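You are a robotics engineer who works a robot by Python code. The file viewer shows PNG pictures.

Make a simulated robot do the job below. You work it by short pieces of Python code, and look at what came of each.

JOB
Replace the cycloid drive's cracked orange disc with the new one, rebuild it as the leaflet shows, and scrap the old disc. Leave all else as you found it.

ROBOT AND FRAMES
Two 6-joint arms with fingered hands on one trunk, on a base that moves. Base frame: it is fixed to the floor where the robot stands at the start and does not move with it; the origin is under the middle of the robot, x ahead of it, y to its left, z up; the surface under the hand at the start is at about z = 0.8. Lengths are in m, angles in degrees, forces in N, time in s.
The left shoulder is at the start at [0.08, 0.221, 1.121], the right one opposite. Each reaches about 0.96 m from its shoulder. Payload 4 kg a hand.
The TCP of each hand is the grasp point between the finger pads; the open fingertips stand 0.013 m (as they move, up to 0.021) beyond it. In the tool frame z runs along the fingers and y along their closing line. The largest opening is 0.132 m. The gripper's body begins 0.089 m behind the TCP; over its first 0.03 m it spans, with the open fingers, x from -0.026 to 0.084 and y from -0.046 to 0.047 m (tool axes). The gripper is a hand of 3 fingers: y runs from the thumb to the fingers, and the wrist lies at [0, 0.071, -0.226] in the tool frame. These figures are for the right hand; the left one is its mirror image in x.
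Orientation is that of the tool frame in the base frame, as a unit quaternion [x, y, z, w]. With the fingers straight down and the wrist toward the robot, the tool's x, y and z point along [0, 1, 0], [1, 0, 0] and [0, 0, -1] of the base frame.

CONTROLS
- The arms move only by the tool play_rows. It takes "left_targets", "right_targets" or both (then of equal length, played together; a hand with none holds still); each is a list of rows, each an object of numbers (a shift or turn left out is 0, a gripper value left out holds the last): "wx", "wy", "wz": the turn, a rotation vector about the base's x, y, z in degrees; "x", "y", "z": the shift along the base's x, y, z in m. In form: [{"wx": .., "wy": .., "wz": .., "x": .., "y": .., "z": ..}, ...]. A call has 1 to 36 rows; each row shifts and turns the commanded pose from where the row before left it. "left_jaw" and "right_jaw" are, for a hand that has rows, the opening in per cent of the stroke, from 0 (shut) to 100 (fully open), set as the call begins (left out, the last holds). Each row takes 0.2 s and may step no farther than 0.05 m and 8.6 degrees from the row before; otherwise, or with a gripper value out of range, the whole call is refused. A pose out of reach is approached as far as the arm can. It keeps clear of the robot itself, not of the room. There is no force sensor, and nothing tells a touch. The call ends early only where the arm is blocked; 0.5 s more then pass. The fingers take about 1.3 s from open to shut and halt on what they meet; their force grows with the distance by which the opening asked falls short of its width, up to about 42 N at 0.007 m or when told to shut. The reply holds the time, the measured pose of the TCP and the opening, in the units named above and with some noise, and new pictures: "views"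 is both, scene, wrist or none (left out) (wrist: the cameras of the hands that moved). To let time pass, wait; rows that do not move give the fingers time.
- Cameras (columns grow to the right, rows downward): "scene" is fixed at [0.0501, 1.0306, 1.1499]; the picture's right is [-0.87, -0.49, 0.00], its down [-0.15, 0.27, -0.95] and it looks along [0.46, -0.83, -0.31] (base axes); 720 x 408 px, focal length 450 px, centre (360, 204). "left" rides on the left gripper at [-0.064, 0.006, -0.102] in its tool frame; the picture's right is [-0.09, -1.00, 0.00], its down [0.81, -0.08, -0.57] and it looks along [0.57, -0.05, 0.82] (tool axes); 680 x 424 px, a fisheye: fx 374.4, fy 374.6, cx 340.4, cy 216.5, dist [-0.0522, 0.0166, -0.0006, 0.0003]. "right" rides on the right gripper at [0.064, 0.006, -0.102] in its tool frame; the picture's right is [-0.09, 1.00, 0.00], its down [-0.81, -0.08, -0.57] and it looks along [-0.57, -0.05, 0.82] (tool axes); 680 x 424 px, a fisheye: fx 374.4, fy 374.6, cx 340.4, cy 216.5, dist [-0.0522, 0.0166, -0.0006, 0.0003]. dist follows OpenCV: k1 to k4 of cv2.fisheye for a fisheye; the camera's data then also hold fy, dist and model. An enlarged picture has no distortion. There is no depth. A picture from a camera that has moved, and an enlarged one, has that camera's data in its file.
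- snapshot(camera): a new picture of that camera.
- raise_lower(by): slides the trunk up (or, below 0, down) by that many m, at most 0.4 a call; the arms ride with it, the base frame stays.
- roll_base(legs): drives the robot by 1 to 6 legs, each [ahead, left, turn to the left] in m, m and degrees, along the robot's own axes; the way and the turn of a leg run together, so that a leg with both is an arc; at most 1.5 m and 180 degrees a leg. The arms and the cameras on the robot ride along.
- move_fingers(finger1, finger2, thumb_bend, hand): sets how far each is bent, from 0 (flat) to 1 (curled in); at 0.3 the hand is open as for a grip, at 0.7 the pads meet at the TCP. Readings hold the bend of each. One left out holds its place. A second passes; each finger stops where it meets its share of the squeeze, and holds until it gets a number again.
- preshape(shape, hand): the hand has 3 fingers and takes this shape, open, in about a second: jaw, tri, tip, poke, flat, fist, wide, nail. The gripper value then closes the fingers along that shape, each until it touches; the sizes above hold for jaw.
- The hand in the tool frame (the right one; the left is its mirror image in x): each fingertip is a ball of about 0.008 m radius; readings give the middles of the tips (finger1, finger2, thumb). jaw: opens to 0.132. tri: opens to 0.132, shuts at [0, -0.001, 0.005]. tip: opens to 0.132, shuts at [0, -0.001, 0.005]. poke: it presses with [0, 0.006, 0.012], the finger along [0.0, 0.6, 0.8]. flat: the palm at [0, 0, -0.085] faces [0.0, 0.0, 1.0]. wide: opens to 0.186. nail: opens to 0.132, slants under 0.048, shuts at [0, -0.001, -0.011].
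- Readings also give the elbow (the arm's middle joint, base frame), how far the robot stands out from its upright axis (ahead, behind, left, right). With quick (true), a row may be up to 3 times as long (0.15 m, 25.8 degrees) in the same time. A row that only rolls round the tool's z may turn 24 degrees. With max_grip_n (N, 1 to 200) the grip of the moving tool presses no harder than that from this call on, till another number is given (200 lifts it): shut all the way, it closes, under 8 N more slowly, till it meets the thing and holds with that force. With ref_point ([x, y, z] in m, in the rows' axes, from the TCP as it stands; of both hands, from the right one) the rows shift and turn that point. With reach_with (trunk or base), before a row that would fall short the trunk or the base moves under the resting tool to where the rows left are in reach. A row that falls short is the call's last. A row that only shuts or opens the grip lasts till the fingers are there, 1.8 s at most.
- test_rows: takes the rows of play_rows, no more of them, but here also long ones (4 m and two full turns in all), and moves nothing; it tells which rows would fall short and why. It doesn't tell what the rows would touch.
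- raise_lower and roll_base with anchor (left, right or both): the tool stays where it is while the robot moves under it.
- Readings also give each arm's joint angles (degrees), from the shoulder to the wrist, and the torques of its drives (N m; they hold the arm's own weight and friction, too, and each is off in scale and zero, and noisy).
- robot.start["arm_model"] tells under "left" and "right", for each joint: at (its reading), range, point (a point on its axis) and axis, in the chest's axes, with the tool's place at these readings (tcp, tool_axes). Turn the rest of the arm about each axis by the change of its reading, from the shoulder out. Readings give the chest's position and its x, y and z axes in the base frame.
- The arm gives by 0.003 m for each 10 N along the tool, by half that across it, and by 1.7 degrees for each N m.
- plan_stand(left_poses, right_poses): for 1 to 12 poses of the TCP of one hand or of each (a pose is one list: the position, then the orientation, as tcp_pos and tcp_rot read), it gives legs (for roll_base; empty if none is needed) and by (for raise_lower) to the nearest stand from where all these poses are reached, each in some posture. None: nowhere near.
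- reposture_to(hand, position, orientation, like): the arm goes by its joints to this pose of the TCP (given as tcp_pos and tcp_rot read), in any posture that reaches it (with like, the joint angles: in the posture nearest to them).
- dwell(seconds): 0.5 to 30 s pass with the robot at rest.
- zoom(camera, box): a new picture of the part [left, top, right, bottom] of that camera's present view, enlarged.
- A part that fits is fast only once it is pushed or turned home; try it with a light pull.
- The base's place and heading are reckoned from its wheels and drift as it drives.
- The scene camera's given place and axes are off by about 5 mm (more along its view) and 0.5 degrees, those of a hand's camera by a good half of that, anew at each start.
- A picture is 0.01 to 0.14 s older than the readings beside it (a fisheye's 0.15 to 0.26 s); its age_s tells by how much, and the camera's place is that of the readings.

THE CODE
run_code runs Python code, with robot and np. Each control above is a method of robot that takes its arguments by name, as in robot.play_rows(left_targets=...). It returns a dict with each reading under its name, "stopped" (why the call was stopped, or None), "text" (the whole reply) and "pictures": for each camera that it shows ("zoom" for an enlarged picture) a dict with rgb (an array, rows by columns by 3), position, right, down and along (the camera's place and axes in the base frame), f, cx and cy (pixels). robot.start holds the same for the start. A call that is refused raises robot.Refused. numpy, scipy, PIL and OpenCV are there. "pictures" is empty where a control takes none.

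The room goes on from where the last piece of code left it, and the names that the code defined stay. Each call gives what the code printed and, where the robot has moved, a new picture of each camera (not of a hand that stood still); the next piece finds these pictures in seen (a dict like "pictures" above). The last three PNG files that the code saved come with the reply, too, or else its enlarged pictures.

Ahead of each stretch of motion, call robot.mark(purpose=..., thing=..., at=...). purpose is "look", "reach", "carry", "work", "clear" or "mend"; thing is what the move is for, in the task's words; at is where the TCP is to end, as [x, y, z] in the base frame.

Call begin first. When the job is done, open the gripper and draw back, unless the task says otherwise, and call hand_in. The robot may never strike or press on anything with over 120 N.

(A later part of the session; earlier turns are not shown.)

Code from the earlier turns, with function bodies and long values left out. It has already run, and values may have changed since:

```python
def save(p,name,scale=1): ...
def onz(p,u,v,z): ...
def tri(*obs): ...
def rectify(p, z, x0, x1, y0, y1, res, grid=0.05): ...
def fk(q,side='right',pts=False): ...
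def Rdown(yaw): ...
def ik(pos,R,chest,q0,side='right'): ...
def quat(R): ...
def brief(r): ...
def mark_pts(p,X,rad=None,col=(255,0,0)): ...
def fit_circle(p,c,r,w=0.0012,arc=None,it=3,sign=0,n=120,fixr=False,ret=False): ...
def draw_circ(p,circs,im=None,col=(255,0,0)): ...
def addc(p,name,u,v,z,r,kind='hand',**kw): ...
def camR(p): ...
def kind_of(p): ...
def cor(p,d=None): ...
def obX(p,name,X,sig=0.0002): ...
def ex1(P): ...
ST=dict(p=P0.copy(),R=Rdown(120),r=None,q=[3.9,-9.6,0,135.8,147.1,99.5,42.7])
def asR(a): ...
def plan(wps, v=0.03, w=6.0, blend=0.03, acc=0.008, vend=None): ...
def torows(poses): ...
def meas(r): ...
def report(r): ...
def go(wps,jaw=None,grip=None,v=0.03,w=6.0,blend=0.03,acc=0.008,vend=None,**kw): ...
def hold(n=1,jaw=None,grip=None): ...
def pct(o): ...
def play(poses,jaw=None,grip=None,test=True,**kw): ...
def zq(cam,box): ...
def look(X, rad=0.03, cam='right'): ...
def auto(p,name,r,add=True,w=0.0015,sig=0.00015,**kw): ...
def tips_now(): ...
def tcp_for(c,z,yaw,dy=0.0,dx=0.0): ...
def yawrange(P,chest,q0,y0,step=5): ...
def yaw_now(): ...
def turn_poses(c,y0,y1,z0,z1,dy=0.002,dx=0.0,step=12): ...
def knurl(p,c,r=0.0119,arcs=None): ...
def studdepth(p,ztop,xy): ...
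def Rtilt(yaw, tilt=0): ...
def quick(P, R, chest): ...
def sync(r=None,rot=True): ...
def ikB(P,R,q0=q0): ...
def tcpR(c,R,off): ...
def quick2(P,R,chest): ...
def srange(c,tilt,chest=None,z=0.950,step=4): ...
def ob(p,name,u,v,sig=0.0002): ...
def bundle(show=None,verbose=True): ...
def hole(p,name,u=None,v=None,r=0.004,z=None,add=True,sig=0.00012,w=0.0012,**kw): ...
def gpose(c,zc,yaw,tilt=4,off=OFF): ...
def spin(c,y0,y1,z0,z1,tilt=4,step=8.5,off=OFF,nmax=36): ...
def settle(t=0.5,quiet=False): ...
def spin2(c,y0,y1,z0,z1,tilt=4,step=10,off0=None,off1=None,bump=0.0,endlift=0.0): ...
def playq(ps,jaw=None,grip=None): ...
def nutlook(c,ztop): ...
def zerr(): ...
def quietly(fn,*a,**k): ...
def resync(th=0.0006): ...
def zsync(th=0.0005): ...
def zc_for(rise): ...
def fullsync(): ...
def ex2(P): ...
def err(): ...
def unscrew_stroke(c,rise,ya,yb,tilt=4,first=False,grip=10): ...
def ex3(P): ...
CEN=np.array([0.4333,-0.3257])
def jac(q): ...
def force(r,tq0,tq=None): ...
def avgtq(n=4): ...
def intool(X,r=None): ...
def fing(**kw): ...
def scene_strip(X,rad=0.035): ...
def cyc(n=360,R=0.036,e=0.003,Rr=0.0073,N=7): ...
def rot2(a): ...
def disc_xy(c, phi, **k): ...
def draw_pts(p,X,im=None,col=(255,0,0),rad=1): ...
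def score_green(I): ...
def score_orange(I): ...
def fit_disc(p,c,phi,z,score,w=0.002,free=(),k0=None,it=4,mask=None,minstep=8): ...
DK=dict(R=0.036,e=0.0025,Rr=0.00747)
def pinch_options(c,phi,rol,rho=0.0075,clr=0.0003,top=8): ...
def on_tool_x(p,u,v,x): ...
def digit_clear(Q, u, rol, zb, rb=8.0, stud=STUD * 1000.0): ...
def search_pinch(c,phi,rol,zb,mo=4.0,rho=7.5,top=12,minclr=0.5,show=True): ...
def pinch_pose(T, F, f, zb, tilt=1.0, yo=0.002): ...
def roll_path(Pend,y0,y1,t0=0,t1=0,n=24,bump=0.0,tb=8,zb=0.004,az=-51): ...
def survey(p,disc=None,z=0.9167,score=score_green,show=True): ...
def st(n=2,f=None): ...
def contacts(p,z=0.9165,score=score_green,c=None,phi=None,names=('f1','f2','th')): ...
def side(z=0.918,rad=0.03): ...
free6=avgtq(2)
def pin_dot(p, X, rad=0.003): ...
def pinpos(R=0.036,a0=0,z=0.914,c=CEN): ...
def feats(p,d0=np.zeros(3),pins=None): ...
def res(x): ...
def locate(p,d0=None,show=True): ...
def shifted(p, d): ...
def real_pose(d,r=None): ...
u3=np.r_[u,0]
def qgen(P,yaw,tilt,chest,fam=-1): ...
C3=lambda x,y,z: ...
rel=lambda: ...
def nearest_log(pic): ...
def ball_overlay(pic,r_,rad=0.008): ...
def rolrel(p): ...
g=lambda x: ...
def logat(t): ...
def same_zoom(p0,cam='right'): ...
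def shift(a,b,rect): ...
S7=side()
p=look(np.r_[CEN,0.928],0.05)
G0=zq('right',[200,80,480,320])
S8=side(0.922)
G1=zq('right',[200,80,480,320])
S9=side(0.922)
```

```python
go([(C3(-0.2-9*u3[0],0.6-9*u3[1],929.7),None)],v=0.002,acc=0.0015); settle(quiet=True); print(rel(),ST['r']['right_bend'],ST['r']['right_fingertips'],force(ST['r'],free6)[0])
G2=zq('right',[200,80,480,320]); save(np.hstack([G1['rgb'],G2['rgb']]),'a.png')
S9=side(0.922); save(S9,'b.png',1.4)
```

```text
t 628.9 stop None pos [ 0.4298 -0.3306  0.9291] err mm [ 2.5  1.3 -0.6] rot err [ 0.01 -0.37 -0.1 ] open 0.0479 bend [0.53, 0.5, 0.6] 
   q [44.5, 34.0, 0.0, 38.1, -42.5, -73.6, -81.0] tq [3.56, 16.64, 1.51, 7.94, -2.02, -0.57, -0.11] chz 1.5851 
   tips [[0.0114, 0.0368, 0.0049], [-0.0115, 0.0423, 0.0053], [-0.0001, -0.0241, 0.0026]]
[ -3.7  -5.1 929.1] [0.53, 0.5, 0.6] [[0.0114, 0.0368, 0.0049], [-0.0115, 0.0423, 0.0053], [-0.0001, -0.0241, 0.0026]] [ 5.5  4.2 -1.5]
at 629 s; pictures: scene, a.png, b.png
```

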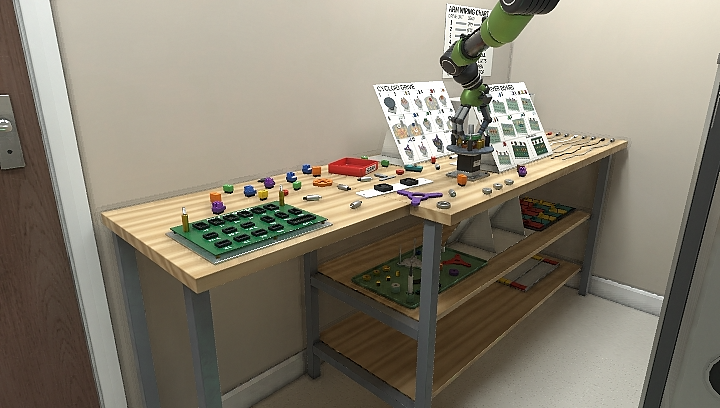

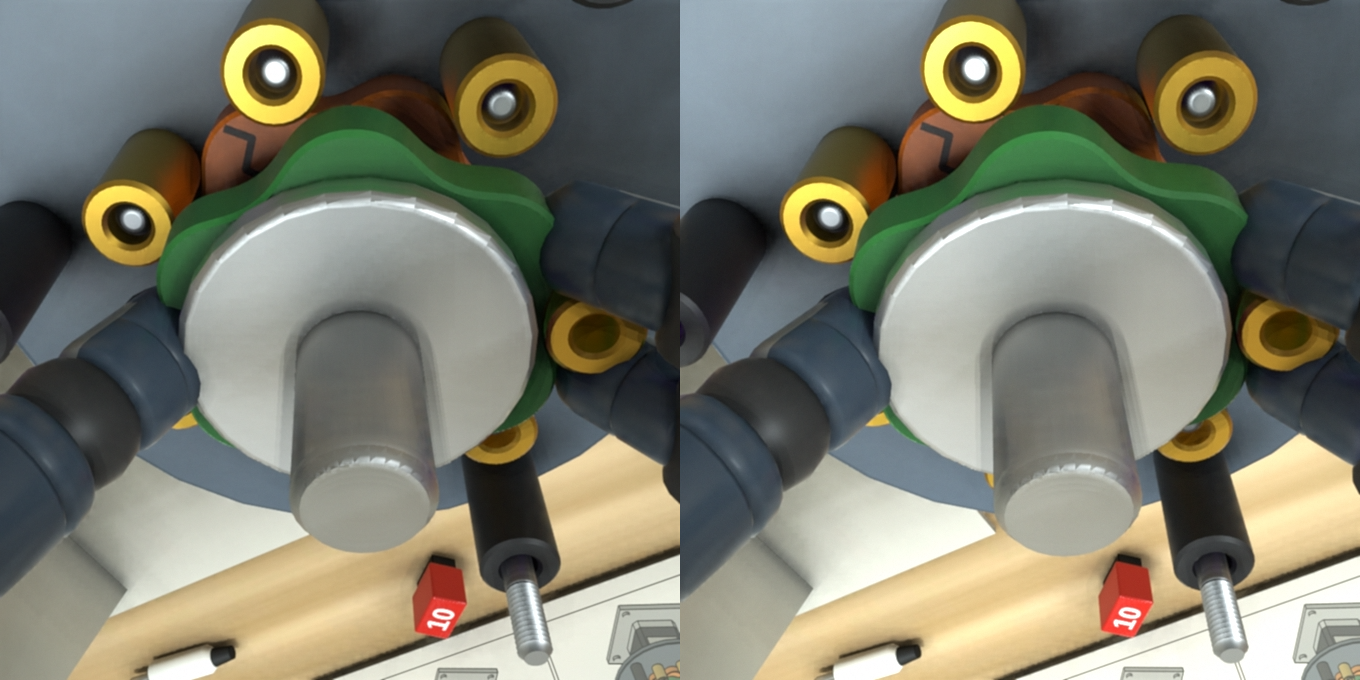

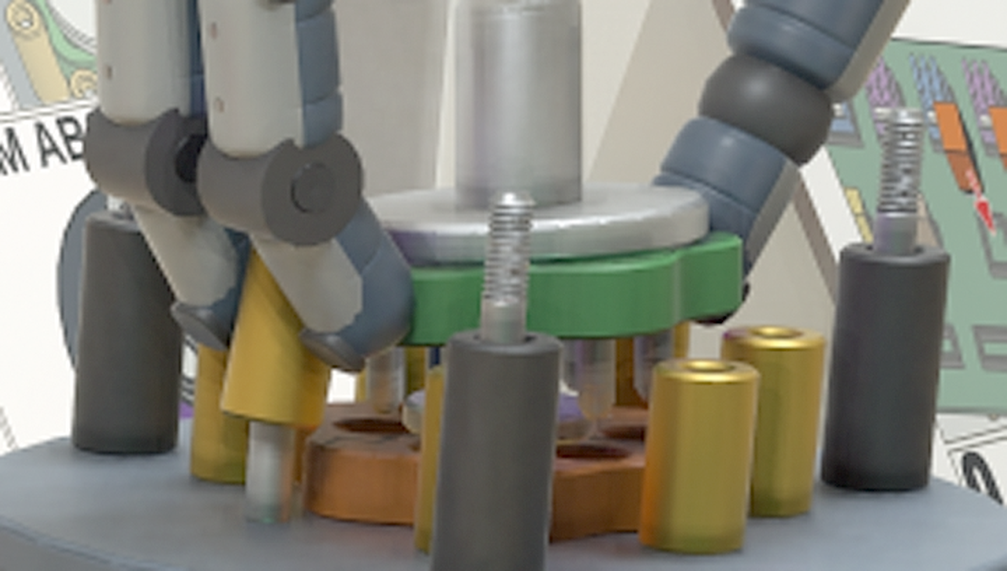

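```python
robot.mark(purpose='mend',thing='roller riding between the fingers',at=C3(-0.2-7.5*u3[0],0.6-7.5*u3[1],928).tolist())
go([(C3(-0.2-7.5*u3[0],0.6-7.5*u3[1],928.3),None)],v=0.002,acc=0.0015)
fing(finger2=0.43); settle(quiet=True); print(rel(),ST['r']['right_bend'],ST['r']['right_fingertips'],force(ST['r'],free6)[0])
G3=zq('right',[200,80,480,320]); save(np.hstack([G2['rgb'],G3['rgb']]),'a.png')
S9=side(0.922); save(S9,'b.png',1.4)
```

```text
t 630.1 stop None pos [ 0.4299 -0.3305  0.9287] err mm [1.7 0.3 0.4] rot err [-0.03 -0.48 -0.1 ] open 0.0481 bend [0.53, 0.5, 0.6] 
   q [44.4, 34.3, 0.0, 37.6, -42.6, -73.4, -80.7] tq [1.71, 16.55, 1.78, 6.56, -1.39, -0.18, 0.02] chz 1.5852 
   tips [[0.0114, 0.0368, 0.0049], [-0.0115, 0.0423, 0.0053], [-0.0001, -0.0241, 0.0026]]
t 631.1 stop None pos [ 0.4279 -0.3316  0.9279] err mm [-0.3 -0.8 -0.4] rot err [ 0.05 -0.27 -0.21] open 0.0459 bend [0.52, 0.43, 0.61] 
   q [44.4, 34.4, 0.0, 37.3, -42.8, -73.4, -80.6] tq [-0.24, 16.57, 1.5, 7.34, -0.46, -0.01, 0.0] chz 1.5853 
   tips [[0.012, 0.037, 0.0052], [-0.0117, 0.053, 0.0043], [0.0, -0.023, 0.0031]]
[ -5.3  -5.8 927.9] [0.52, 0.43, 0.61] [[0.012, 0.037, 0.0052], [-0.0117, 0.053, 0.0043], [0.0, -0.023, 0.0031]] [-0.   0.5  0.9]
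at 632 s; pictures: scene, a.png, b.png
```

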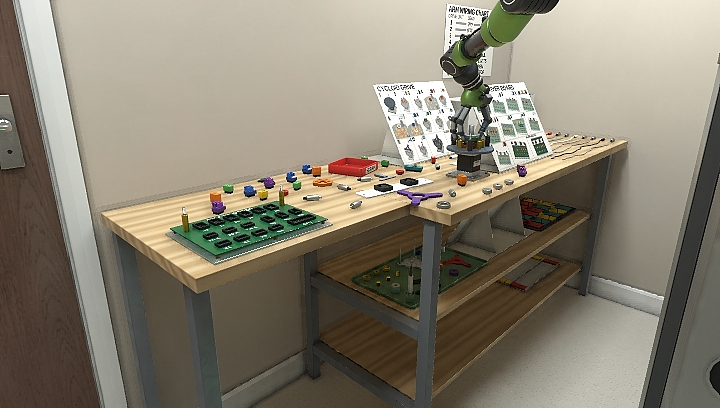

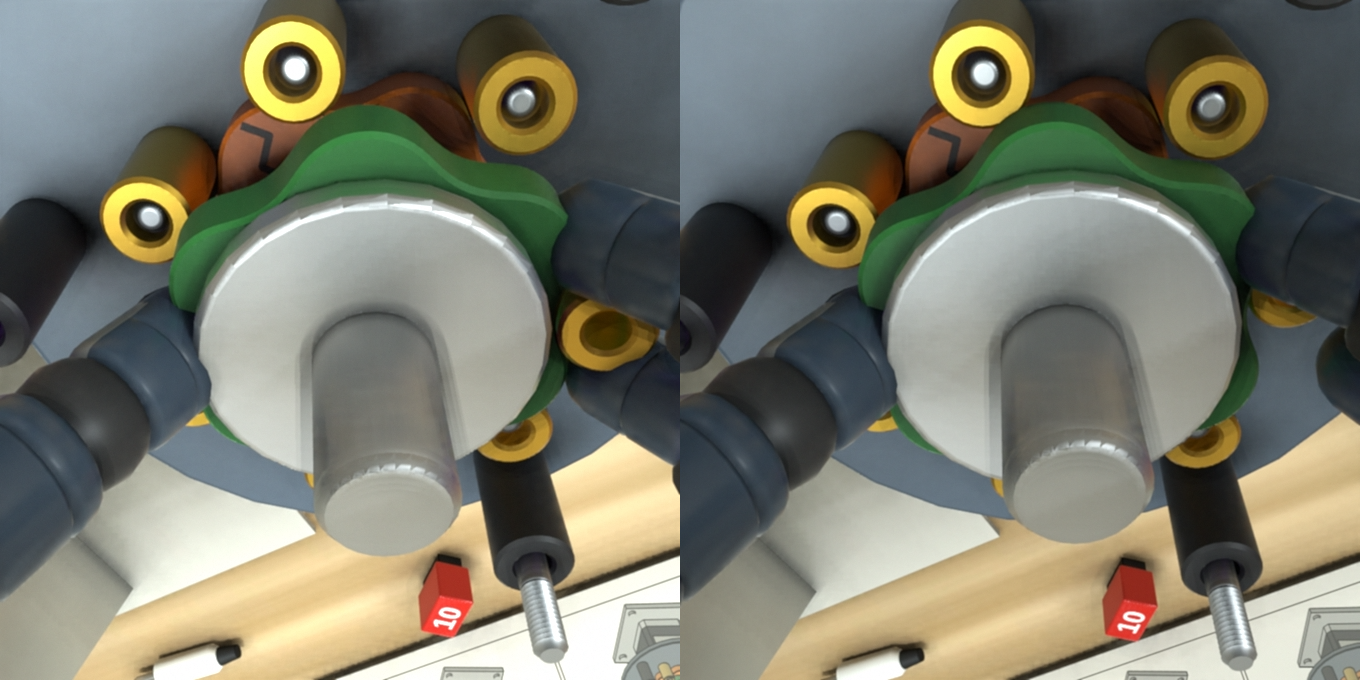

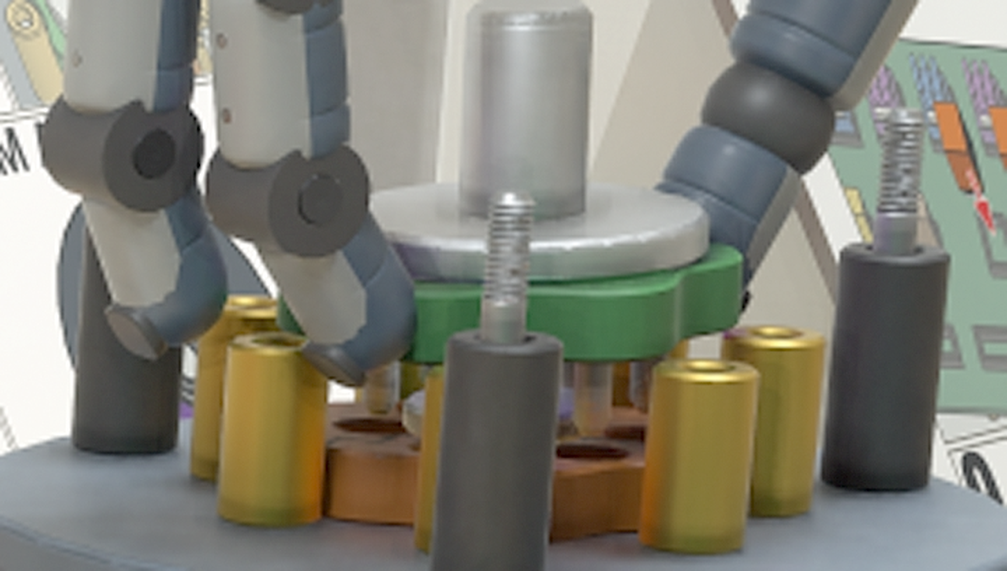

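```python
fing(finger1=0.78,finger2=0.78,thumb_bend=0.82)
for i in range(2):
    settle(quiet=True); print(rel(),ST['r']['right_bend'],ST['r']['right_fingertips'],force(ST['r'],free6)[0])
G4=zq('right',[200,80,480,320]); save(np.hstack([G3['rgb'],G4['rgb']]),'a.png')
S9=side(0.922); save(S9,'b.png',1.4)
```

```text
t 632.9 stop None pos [ 0.4302 -0.3304  0.9343] err mm [2.  0.4 6. ] rot err [-0.25 -0.4  -0.1 ] open 0.0366 bend [0.55, 0.58, 0.67] 
   q [44.4, 34.3, 0.0, 38.2, -42.7, -74.0, -81.0] tq [0.44, 9.47, 1.38, 2.64, 0.18, 0.18, 0.01] chz 1.5849 
   tips [[0.0115, 0.0318, 0.0071], [-0.0127, 0.0292, 0.004], [-0.0003, -0.018, 0.0058]]
[ -3.2  -4.9 934.3] [0.56, 0.62, 0.67] [[0.0113, 0.0296, 0.0078], [-0.0118, 0.0227, 0.0012], [0.0001, -0.0189, 0.0074]] [-0.4  0.5 11. ]
[ -4.5  -6.7 933.3] [0.57, 0.69, 0.69] [[0.0113, 0.0296, 0.0078], [-0.0119, 0.013, 0.0001], [0.0001, -0.0156, 0.0077]] [ 0.1 -0.7  9. ]
at 635 s; pictures: scene, right, a.png, b.png
```

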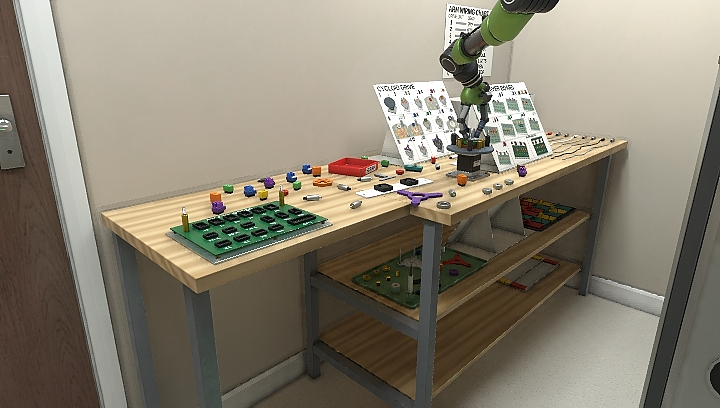

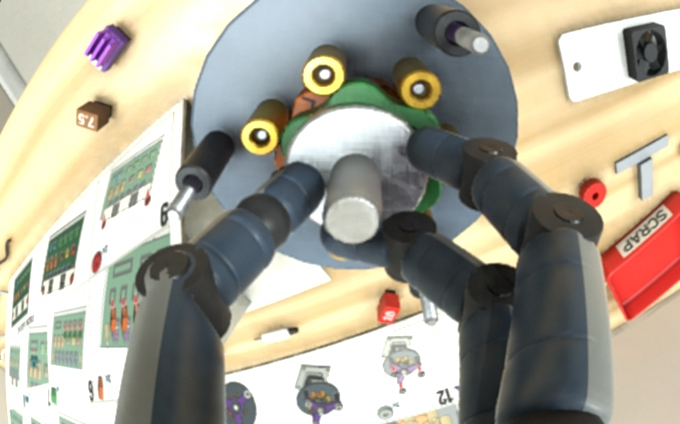

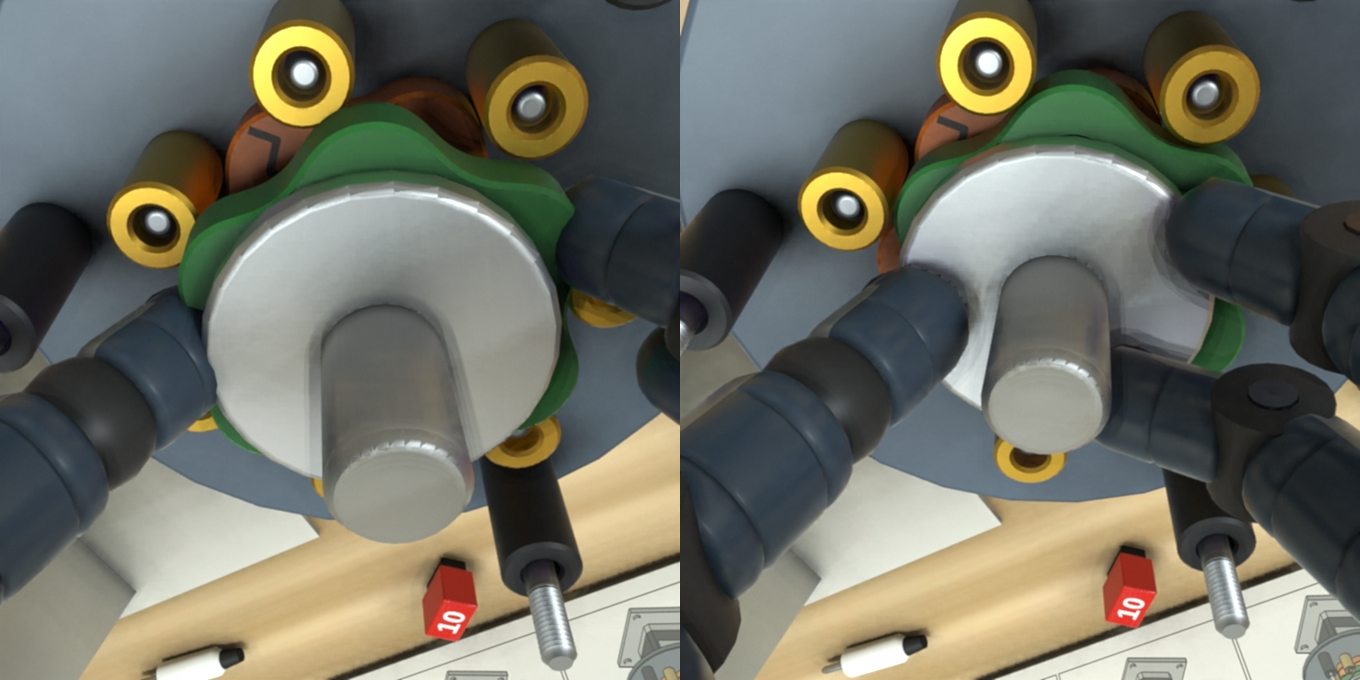

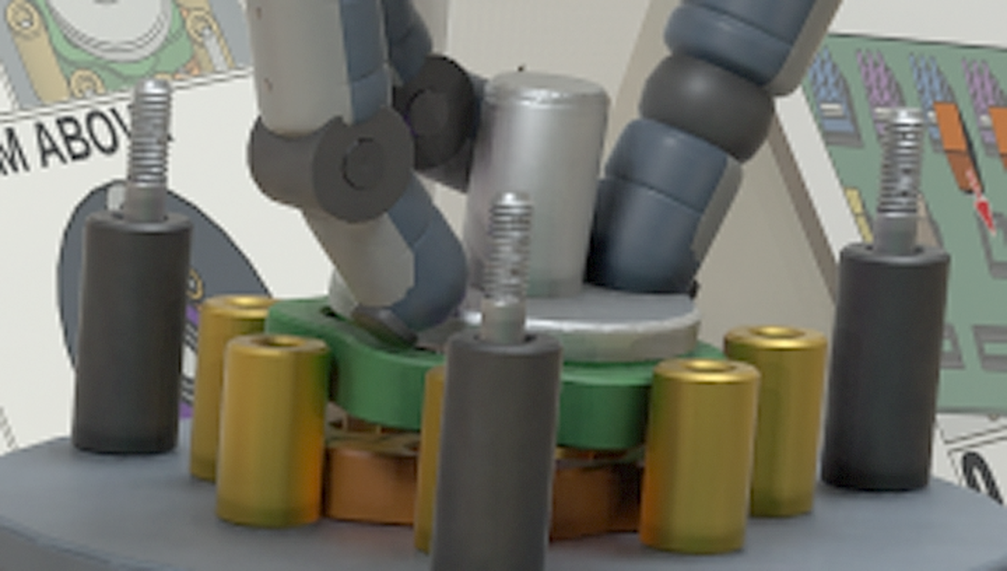

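```python
robot.mark(purpose='mend',thing='green disc with the output flange on it',at=C3(1.0,2.8,915).tolist())
play([(C3(-5.1,-5.1,933),ST['R']),(C3(-4,-3.8,937),ST['R']),(C3(-1.5,-0.5,939),ST['R']),(C3(0.9,2.8,939),Rtilt(49.5,-0.5))],jaw=pct(0.052),grip=12,test=False); settle(quiet=True)
p=look(np.r_[CEN,0.917],0.055); d=locate(p); save(p,'a.png'); q=shifted(p,d)
c,rr,inl=fit_circle(q,[CEN[0]+0.001,CEN[1]+0.001,0.9233],0.024,w=0.002); print('flange',((c[:2]-CEN)*1e3).round(1),rr,inl)
x,n,inl,E,B=fit_disc(q,CEN+[0.0007,0.002],110,0.9167,score_green,w=0.002,k0=DK); print('green',(x[:2]-CEN*1e3).round(1),x[2].round(1),n,inl)
save(side(),'b.png',1.3); print(rel())
```

```text
t 636.4 stop None pos [ 0.4349 -0.3252  0.9388] err mm [ 0.7 -2.3 -0.2] rot err [-0.27 -0.09 -0.1 ] open 0.0528 bend [0.54, 0.54, 0.54] 
   q [43.6, 32.7, 0.0, 42.2, -41.8, -76.2, -82.3] tq [0.04, 16.48, 1.5, 7.26, -0.51, 0.22, 0.1] chz 1.5856 
   tips [[0.0114, 0.0338, 0.0048], [-0.0122, 0.0338, 0.0052], [0.0009, -0.0347, 0.0045]]
locate [ 0.14 -0.01 -0.44] ['p0', 'p1', 'p2', 'p6', 's0', 's1'] rms 0.05
flange [-0.6 -0.2] 0.024078217054263502 0.6583333333333333
green [0.4 1.9] 106.4 224 0.6696428571428571
[  1.8   0.5 938.7]
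at 637 s; pictures: scene, right, a.png, b.png
```

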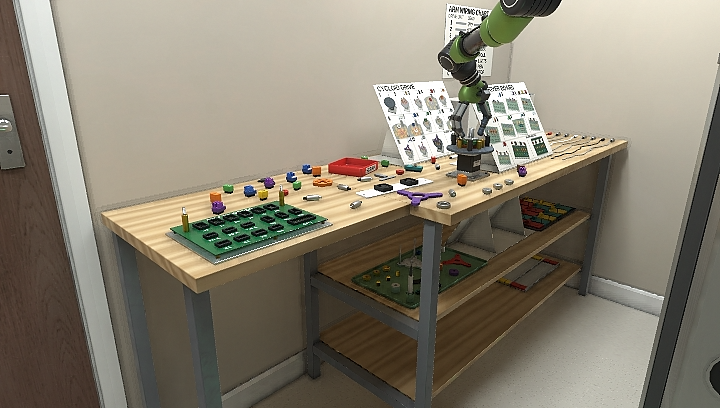

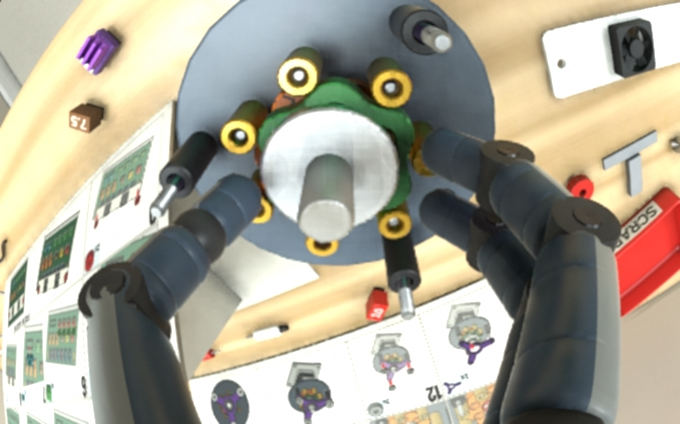

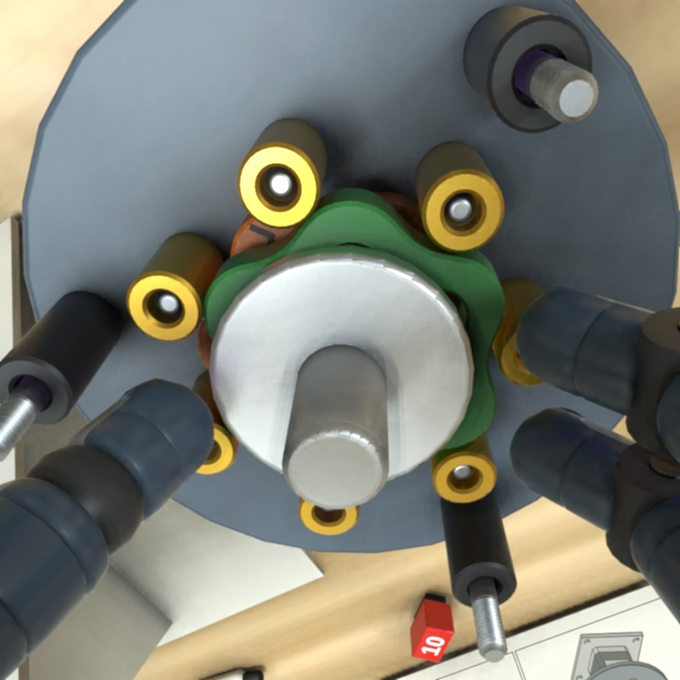

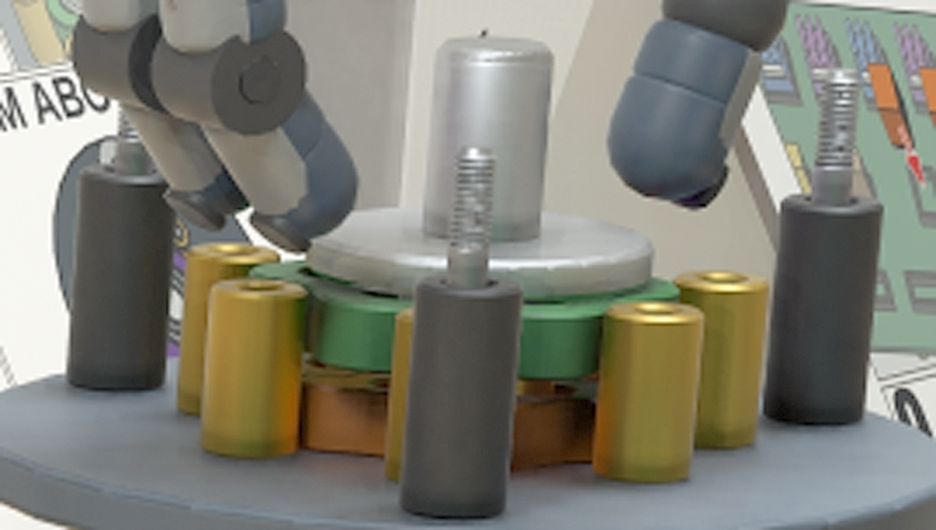

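```python
robot.mark(purpose='reach',thing='green disc with the output flange on it',at=C3(0.8,3.0,915).tolist())
ps=[(ST['p'].copy(),ST['R'])]*2+plan([(C3(0.8,3.1,915.3),None)],v=0.008,acc=0.004,vend=0.002)
play(ps,jaw=pct(0.0655),grip=12); settle(quiet=True); print(rel(),force(ST['r'],free6)[0])
p=look(np.r_[CEN,0.917],0.055); d=locate(p); print('tips rel',((tips_now()-np.r_[CEN,0]-d)*1e3).round(1)); save(p,'a.png')
save(side(),'b.png')
```

```text
t 639.2 stop None pos [ 0.4357 -0.3216  0.9156] err mm [1.6 1.  0.3] rot err [-0.37 -0.05 -0.1 ] open 0.0647 bend [0.51, 0.5, 0.5] 
   q [43.4, 36.0, 0.0, 32.2, -43.2, -71.4, -77.4] tq [0.52, 16.09, 1.7, 6.07, -0.6, -0.03, 0.11] chz 1.5856 
   tips [[0.0124, 0.0406, 0.0052], [-0.012, 0.0413, 0.0046], [0.0001, -0.0405, 0.0043]]
[  2.3   4.2 915.4] [1.9 0.6 2. ]
locate [ 0.39 -0.    0.29] ['p0', 'p1', 'p2', 'p3', 'p4', 'p6', 's0', 's1'] rms 0.09
tips rel [[ 18.9  43.  909.3]
 [ 37.9  27.7 910. ]
 [-24.5 -26.5 911.3]]
at 640 s; pictures: scene, right, a.png, b.png
```

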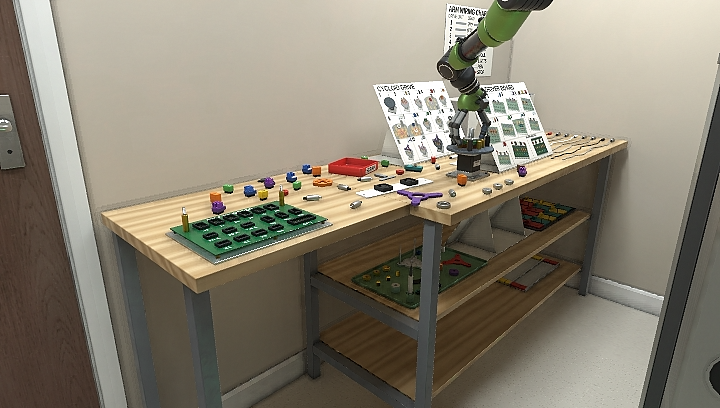

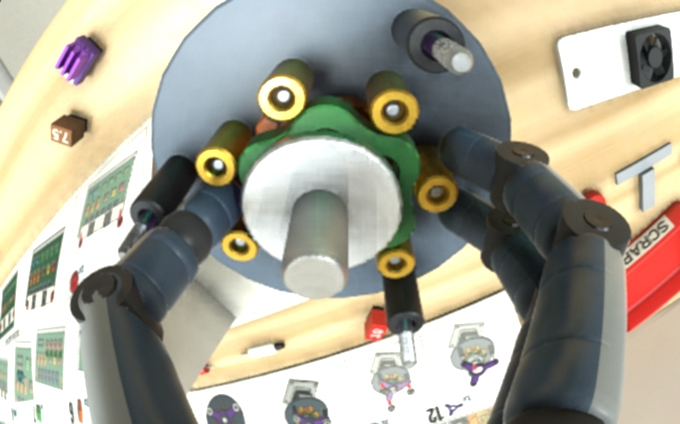

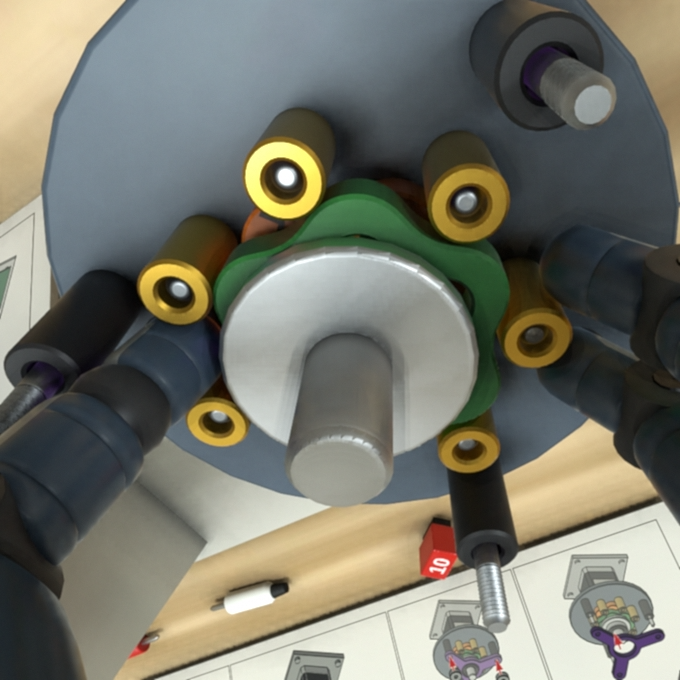

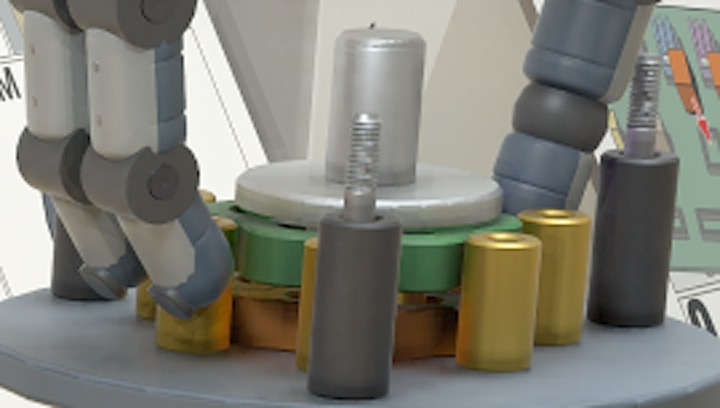

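```python
play([(C3(0.6,2.7,915.0),ST['R'])]*2,jaw=0,grip=12,test=False); hold(1,jaw=0,grip=12); settle(quiet=True); print(rel(),ST['r']['right_fingertips'],force(ST['r'],free6)[0]); S7=side()
ok=ST['r']['right_fingertips'][2][1]>-0.0305
if ok:
    robot.mark(purpose='carry',thing='green disc with the output flange on it',at=[0.329,-0.158,0.823])
    go([(C3(0.1,1.0,918.5),Rtilt(49.5,-1.0)),(C3(0.0,0.7,923.0),None)],v=0.002,acc=0.002,blend=0.001); settle(quiet=True); print(rel(),ST['r']['right_bend'],ST['r']['right_fingertips'],force(ST['r'],free6)[0])
p=look(np.r_[CEN,0.925],0.05); save(ball_overlay(p,ST['r']),'a.png')
save(np.vstack([S7,side(0.925)]),'b.png',1.2)
```

```text
t 642.5 stop None pos [ 0.4327 -0.3252  0.9159] err mm [-1.2 -2.2  0.9] rot err [-0.23  0.02 -0.36] open 0.0523 bend [0.53, 0.52, 0.56] 
   q [43.6, 36.2, 0.0, 31.7, -43.4, -71.2, -77.2] tq [-2.99, 14.28, 1.16, 4.86, 0.97, 0.5, 0.08] chz 1.5855 
   tips [[0.0123, 0.0361, 0.0053], [-0.0113, 0.0373, 0.0053], [0.0002, -0.0332, 0.0036]]
t 643.2 stop None pos [ 0.4333 -0.3251  0.9186] err mm [-0.6 -2.1  3.6] rot err [-0.48 -0.01 -0.25] open 0.0508 bend [0.53, 0.53, 0.56] 
   q [43.6, 36.2, 0.0, 32.2, -43.4, -71.5, -77.5] tq [-3.03, 11.57, 1.77, 4.32, 1.72, 1.06, 0.25] chz 1.5861 
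   tips [[0.0123, 0.0361, 0.0053], [-0.012, 0.0365, 0.0048], [0.0005, -0.0318, 0.0047]]
[ -0.1   0.4 919.1] [[0.0123, 0.0361, 0.0053], [-0.012, 0.0365, 0.0048], [0.0005, -0.0318, 0.0047]] [-3.8 -2.4  9.4]
at 644 s; pictures: scene, right, a.png, b.png
```

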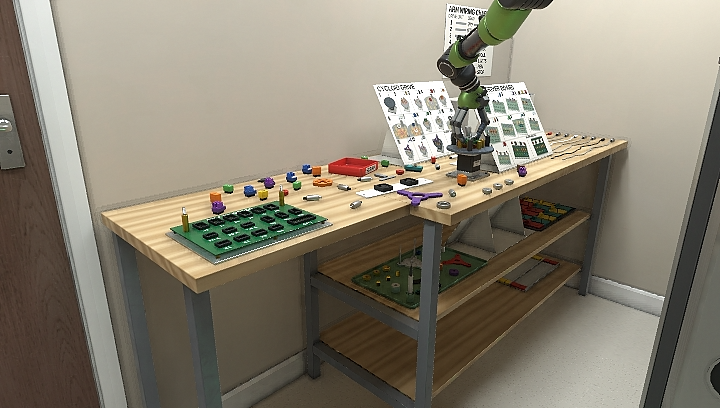

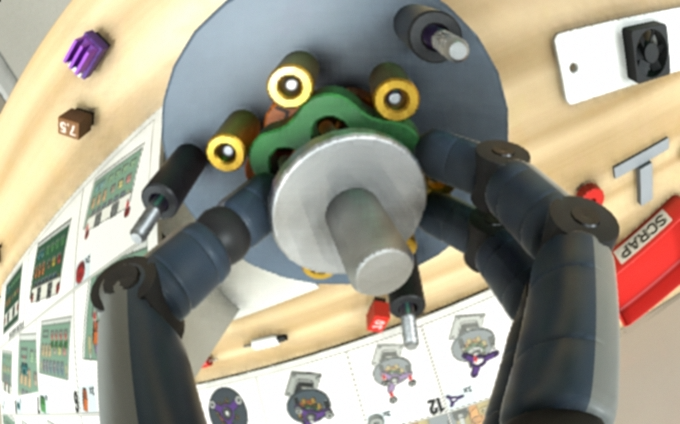

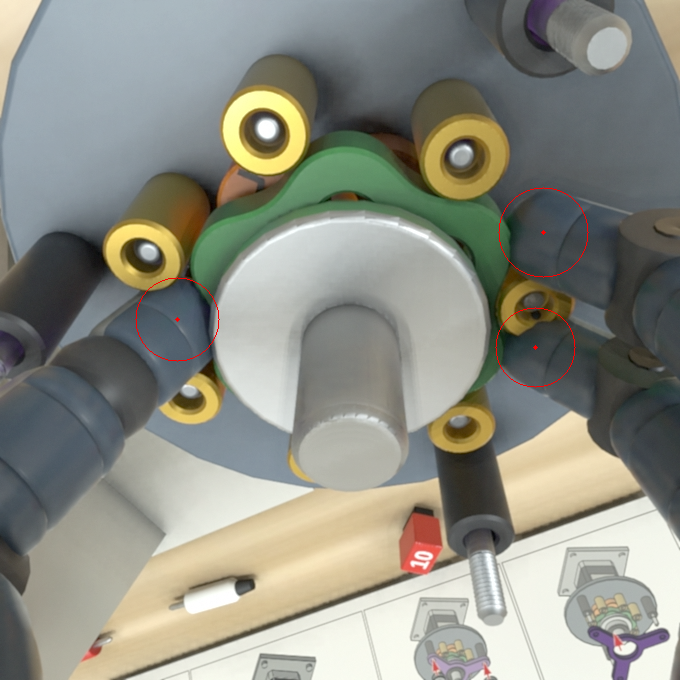

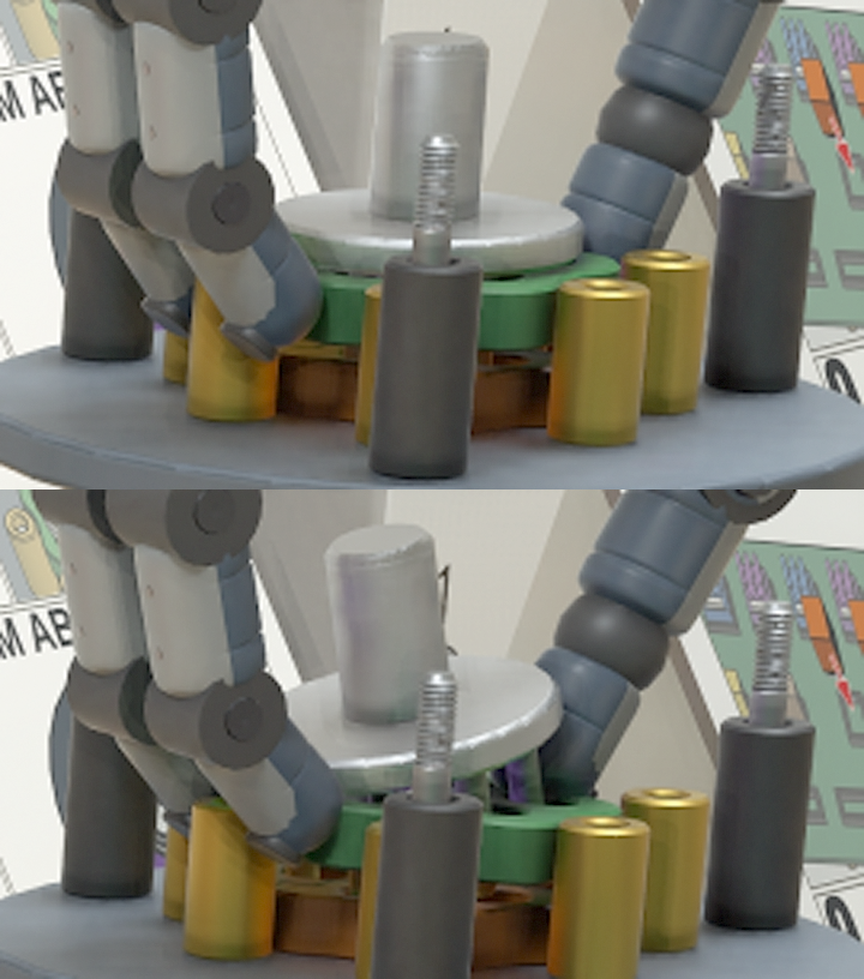

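```python
settle(quiet=True); print(rel(),ST['r']['right_opening'],ST['r']['right_bend'],ST['r']['right_fingertips'],force(ST['r'],free6)[0])
p=look(np.r_[CEN,0.93],0.045); d=locate(p); save(ball_overlay(p,ST['r']),'a.png'); PF=p
s=look(np.r_[CEN,0.928],0.03,'scene'); SF=s; save((255*(s['rgb']/255.)**0.65).astype(np.uint8),'b.png',1.5)
print('tips rel',((tips_now()-np.r_[CEN,0]-d)*1e3).round(1))
```

```text
[  1.8   0.8 921.7] 0.0413 [0.57, 0.57, 0.6] [[0.0128, 0.0304, 0.004], [-0.0122, 0.0295, 0.0041], [-0.0002, -0.0233, 0.0016]] [-2.8 -1.9 16.6]
locate [-0.4  -0.11  0.39] ['p0', 'p1', 'p4', 's1'] rms 0.03
tips rel [[ 12.2  32.2 916.5]
 [ 30.6  15.3 916.6]
 [-12.8 -16.9 920.3]]
at 645 s; pictures: scene, a.png, b.png
```

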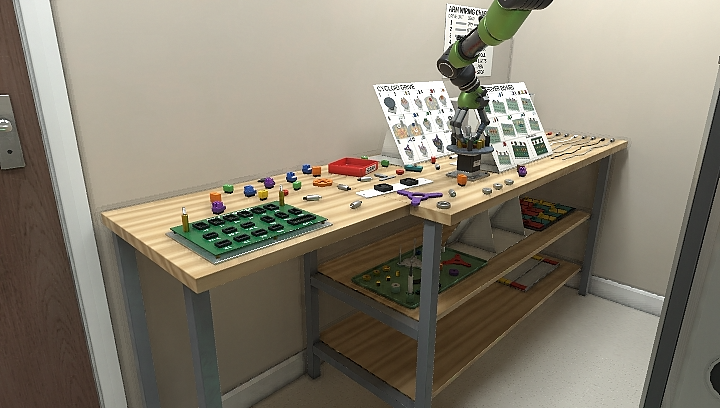

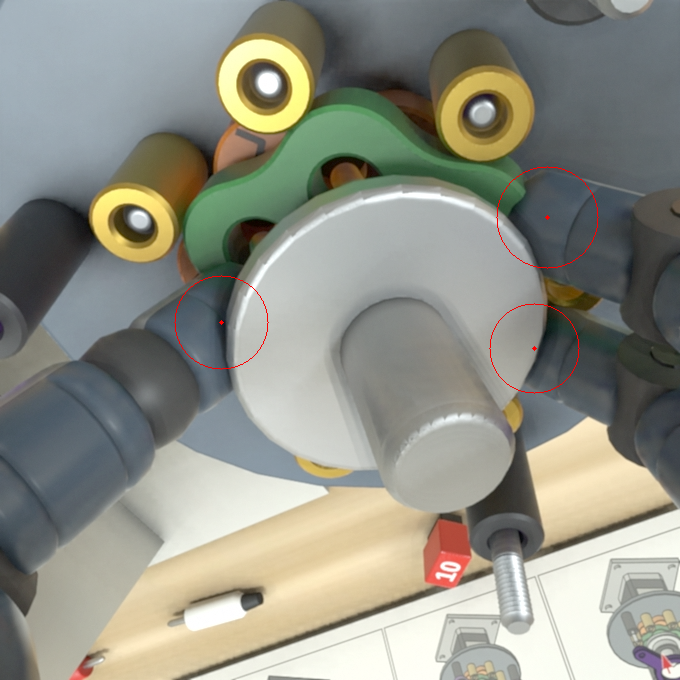

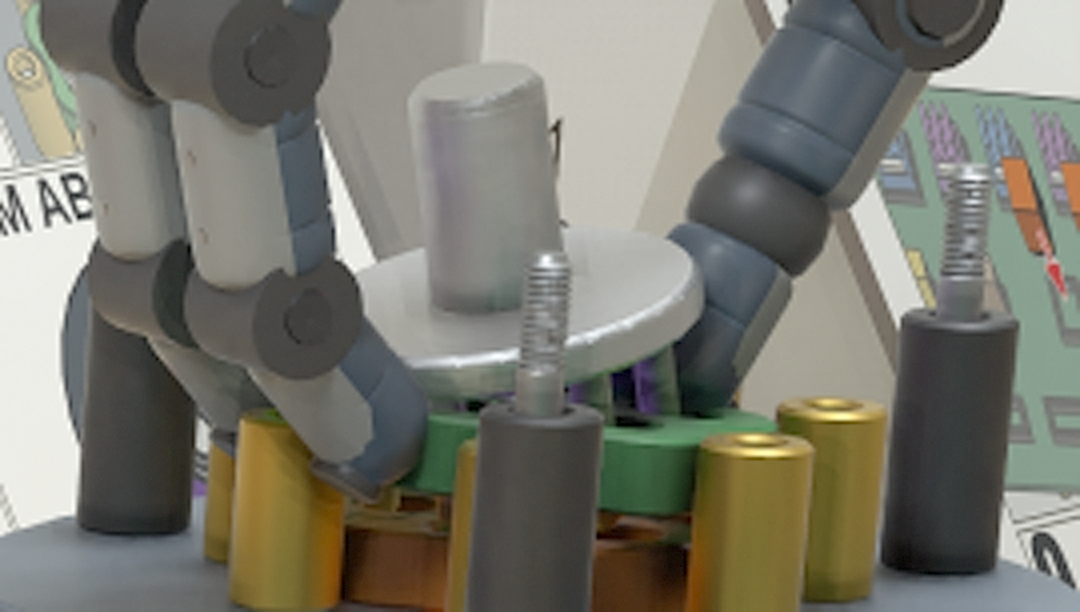

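```python
robot.mark(purpose='carry',thing='output flange',at=[0.362,-0.085,0.82])
tp=np.array([0,-0.023,0.008]); piv=ST['p']+ST['R']@tp+[0,0,0.0035]
Rn=Rtilt(49.5,7.5); go([(piv-Rn@tp,Rn)],v=0.002,w=1.6,acc=0.0015); settle(1.0,quiet=True)
print(((ST['p']-np.r_[CEN,0])*1e3).round(1),rel(),ST['r']['right_opening'],ST['r']['right_bend'],ST['r']['right_fingertips'],force(ST['r'],free6)[0])
p=look(np.r_[CEN,0.93],0.045); save(ball_overlay(p,ST['r']),'a.png'); PF=p
s=look(np.r_[CEN,0.928],0.03,'scene'); SF=s; save((255*(s['rgb']/255.)**0.65).astype(np.uint8),'b.png',1.5)
```

```text
t 646.6 stop None pos [ 0.4332 -0.3264  0.9243] err mm [ 0.2 -2.4  2.7] rot err [-0.58  0.18 -0.2 ] open 0.0404 bend [0.57, 0.57, 0.6] 
   q [46.9, 34.7, 0.0, 37.3, -34.8, -71.2, -85.1] tq [-0.81, 12.63, 1.4, 4.01, 0.73, 0.1, -0.23] chz 1.5845 
   tips [[0.0118, 0.0299, 0.0045], [-0.0118, 0.03, 0.0046], [0.0004, -0.0222, 0.0018]]
[ -0.3   1.7 921.6] [ -0.2  -0.7 924.3] 0.0404 [0.57, 0.57, 0.6] [[0.0118, 0.0299, 0.0045], [-0.0118, 0.03, 0.0046], [0.0004, -0.0222, 0.0018]] [-1.3 -3.   7. ]
at 648 s; pictures: scene, right, a.png, b.png
```

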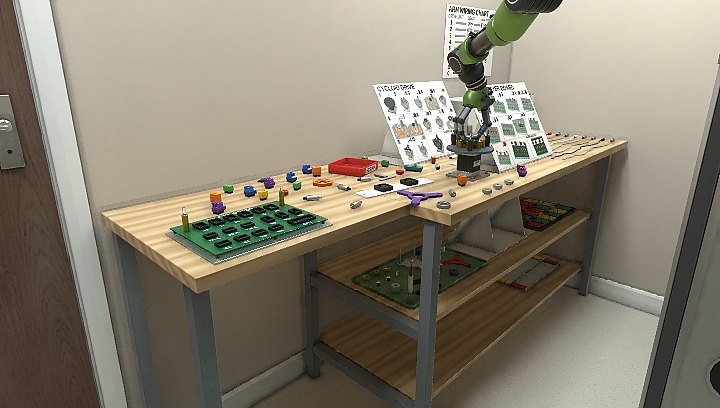

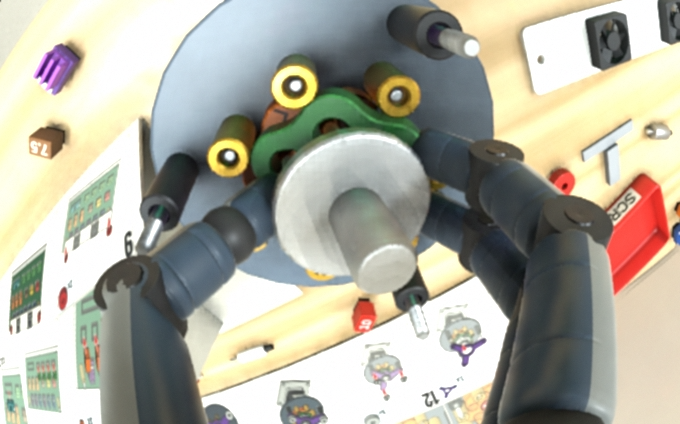

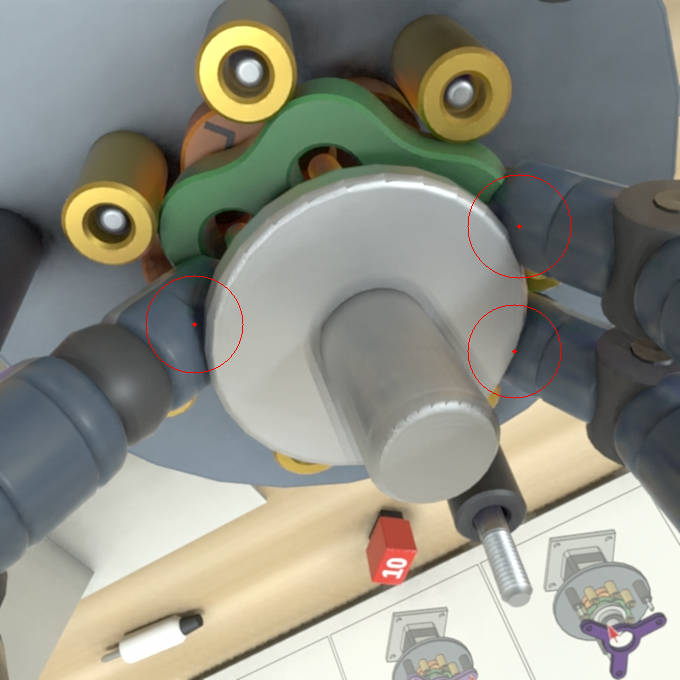

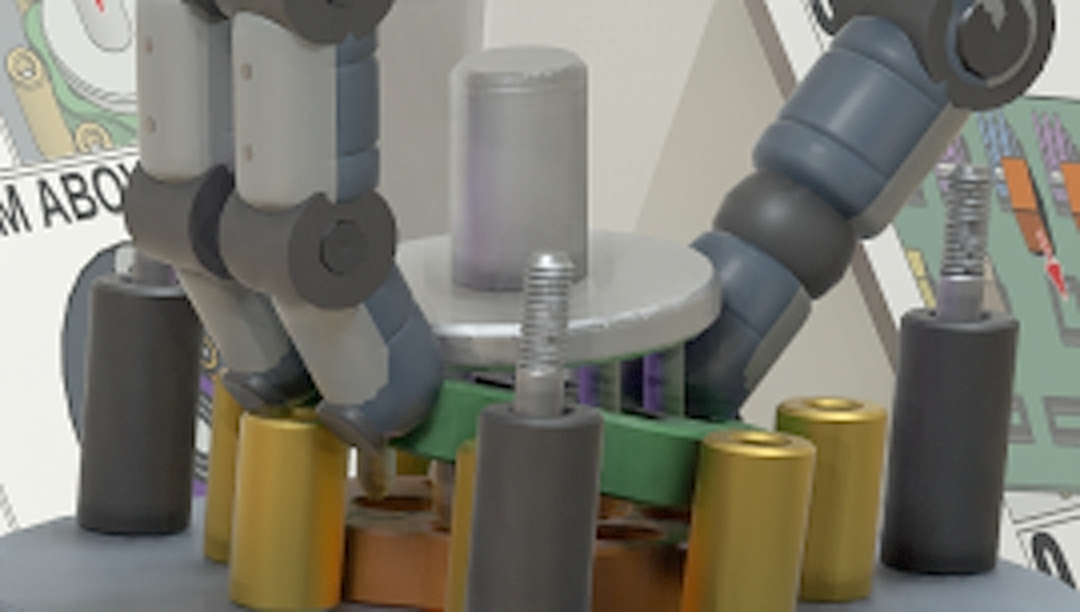

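```python
robot.mark(purpose='carry',thing='green disc with the output flange in it',at=[0.329,-0.158,0.82])
fp=np.array([0,0.026,0.002]); piv=ST['p']+ST['R']@fp+[-0.0003,-0.0018,0.004]
Rn=Rtilt(49.5,0.5); P1=piv-Rn@fp
go([(P1,Rn),(P1+[0,0,0.006],None)],v=0.002,w=1.6,acc=0.0015,blend=0.002); settle(0.5,quiet=True)
print(((ST['p']-np.r_[CEN,0])*1e3).round(1),rel(),ST['r']['right_opening'],ST['r']['right_bend'],ST['r']['right_fingertips'],force(ST['r'],free6)[0])
p=look(np.r_[CEN,0.935],0.045); save(ball_overlay(p,ST['r']),'a.png'); PF=p
s=look(np.r_[CEN,0.932],0.03,'scene'); SF=s; save((255*(s['rgb']/255.)**0.65).astype(np.uint8),'b.png',1.5)
```

```text
t 650.0 stop None pos [ 0.4331 -0.3267  0.9325] err mm [ 0.3 -0.9 -2.3] rot err [-0.2   0.14 -0.1 ] open 0.0363 bend [0.57, 0.57, 0.62] 
   q [44.2, 33.3, 0.0, 40.4, -41.2, -74.9, -82.4] tq [0.59, 16.11, 1.54, 6.94, -0.65, -0.09, -0.08] chz 1.5855 
   tips [[0.0118, 0.0299, 0.0045], [-0.0118, 0.03, 0.0046], [0.0002, -0.0212, 0.0031]]
[ -0.5  -0.1 934.8] [ -0.2  -1.  932.4] 0.0363 [0.57, 0.57, 0.62] [[0.0118, 0.0299, 0.0045], [-0.0118, 0.03, 0.0046], [0.0002, -0.0212, 0.0031]] [ 1.5 -0.2 -0.7]
at 651 s; pictures: scene, right, a.png, b.png
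```

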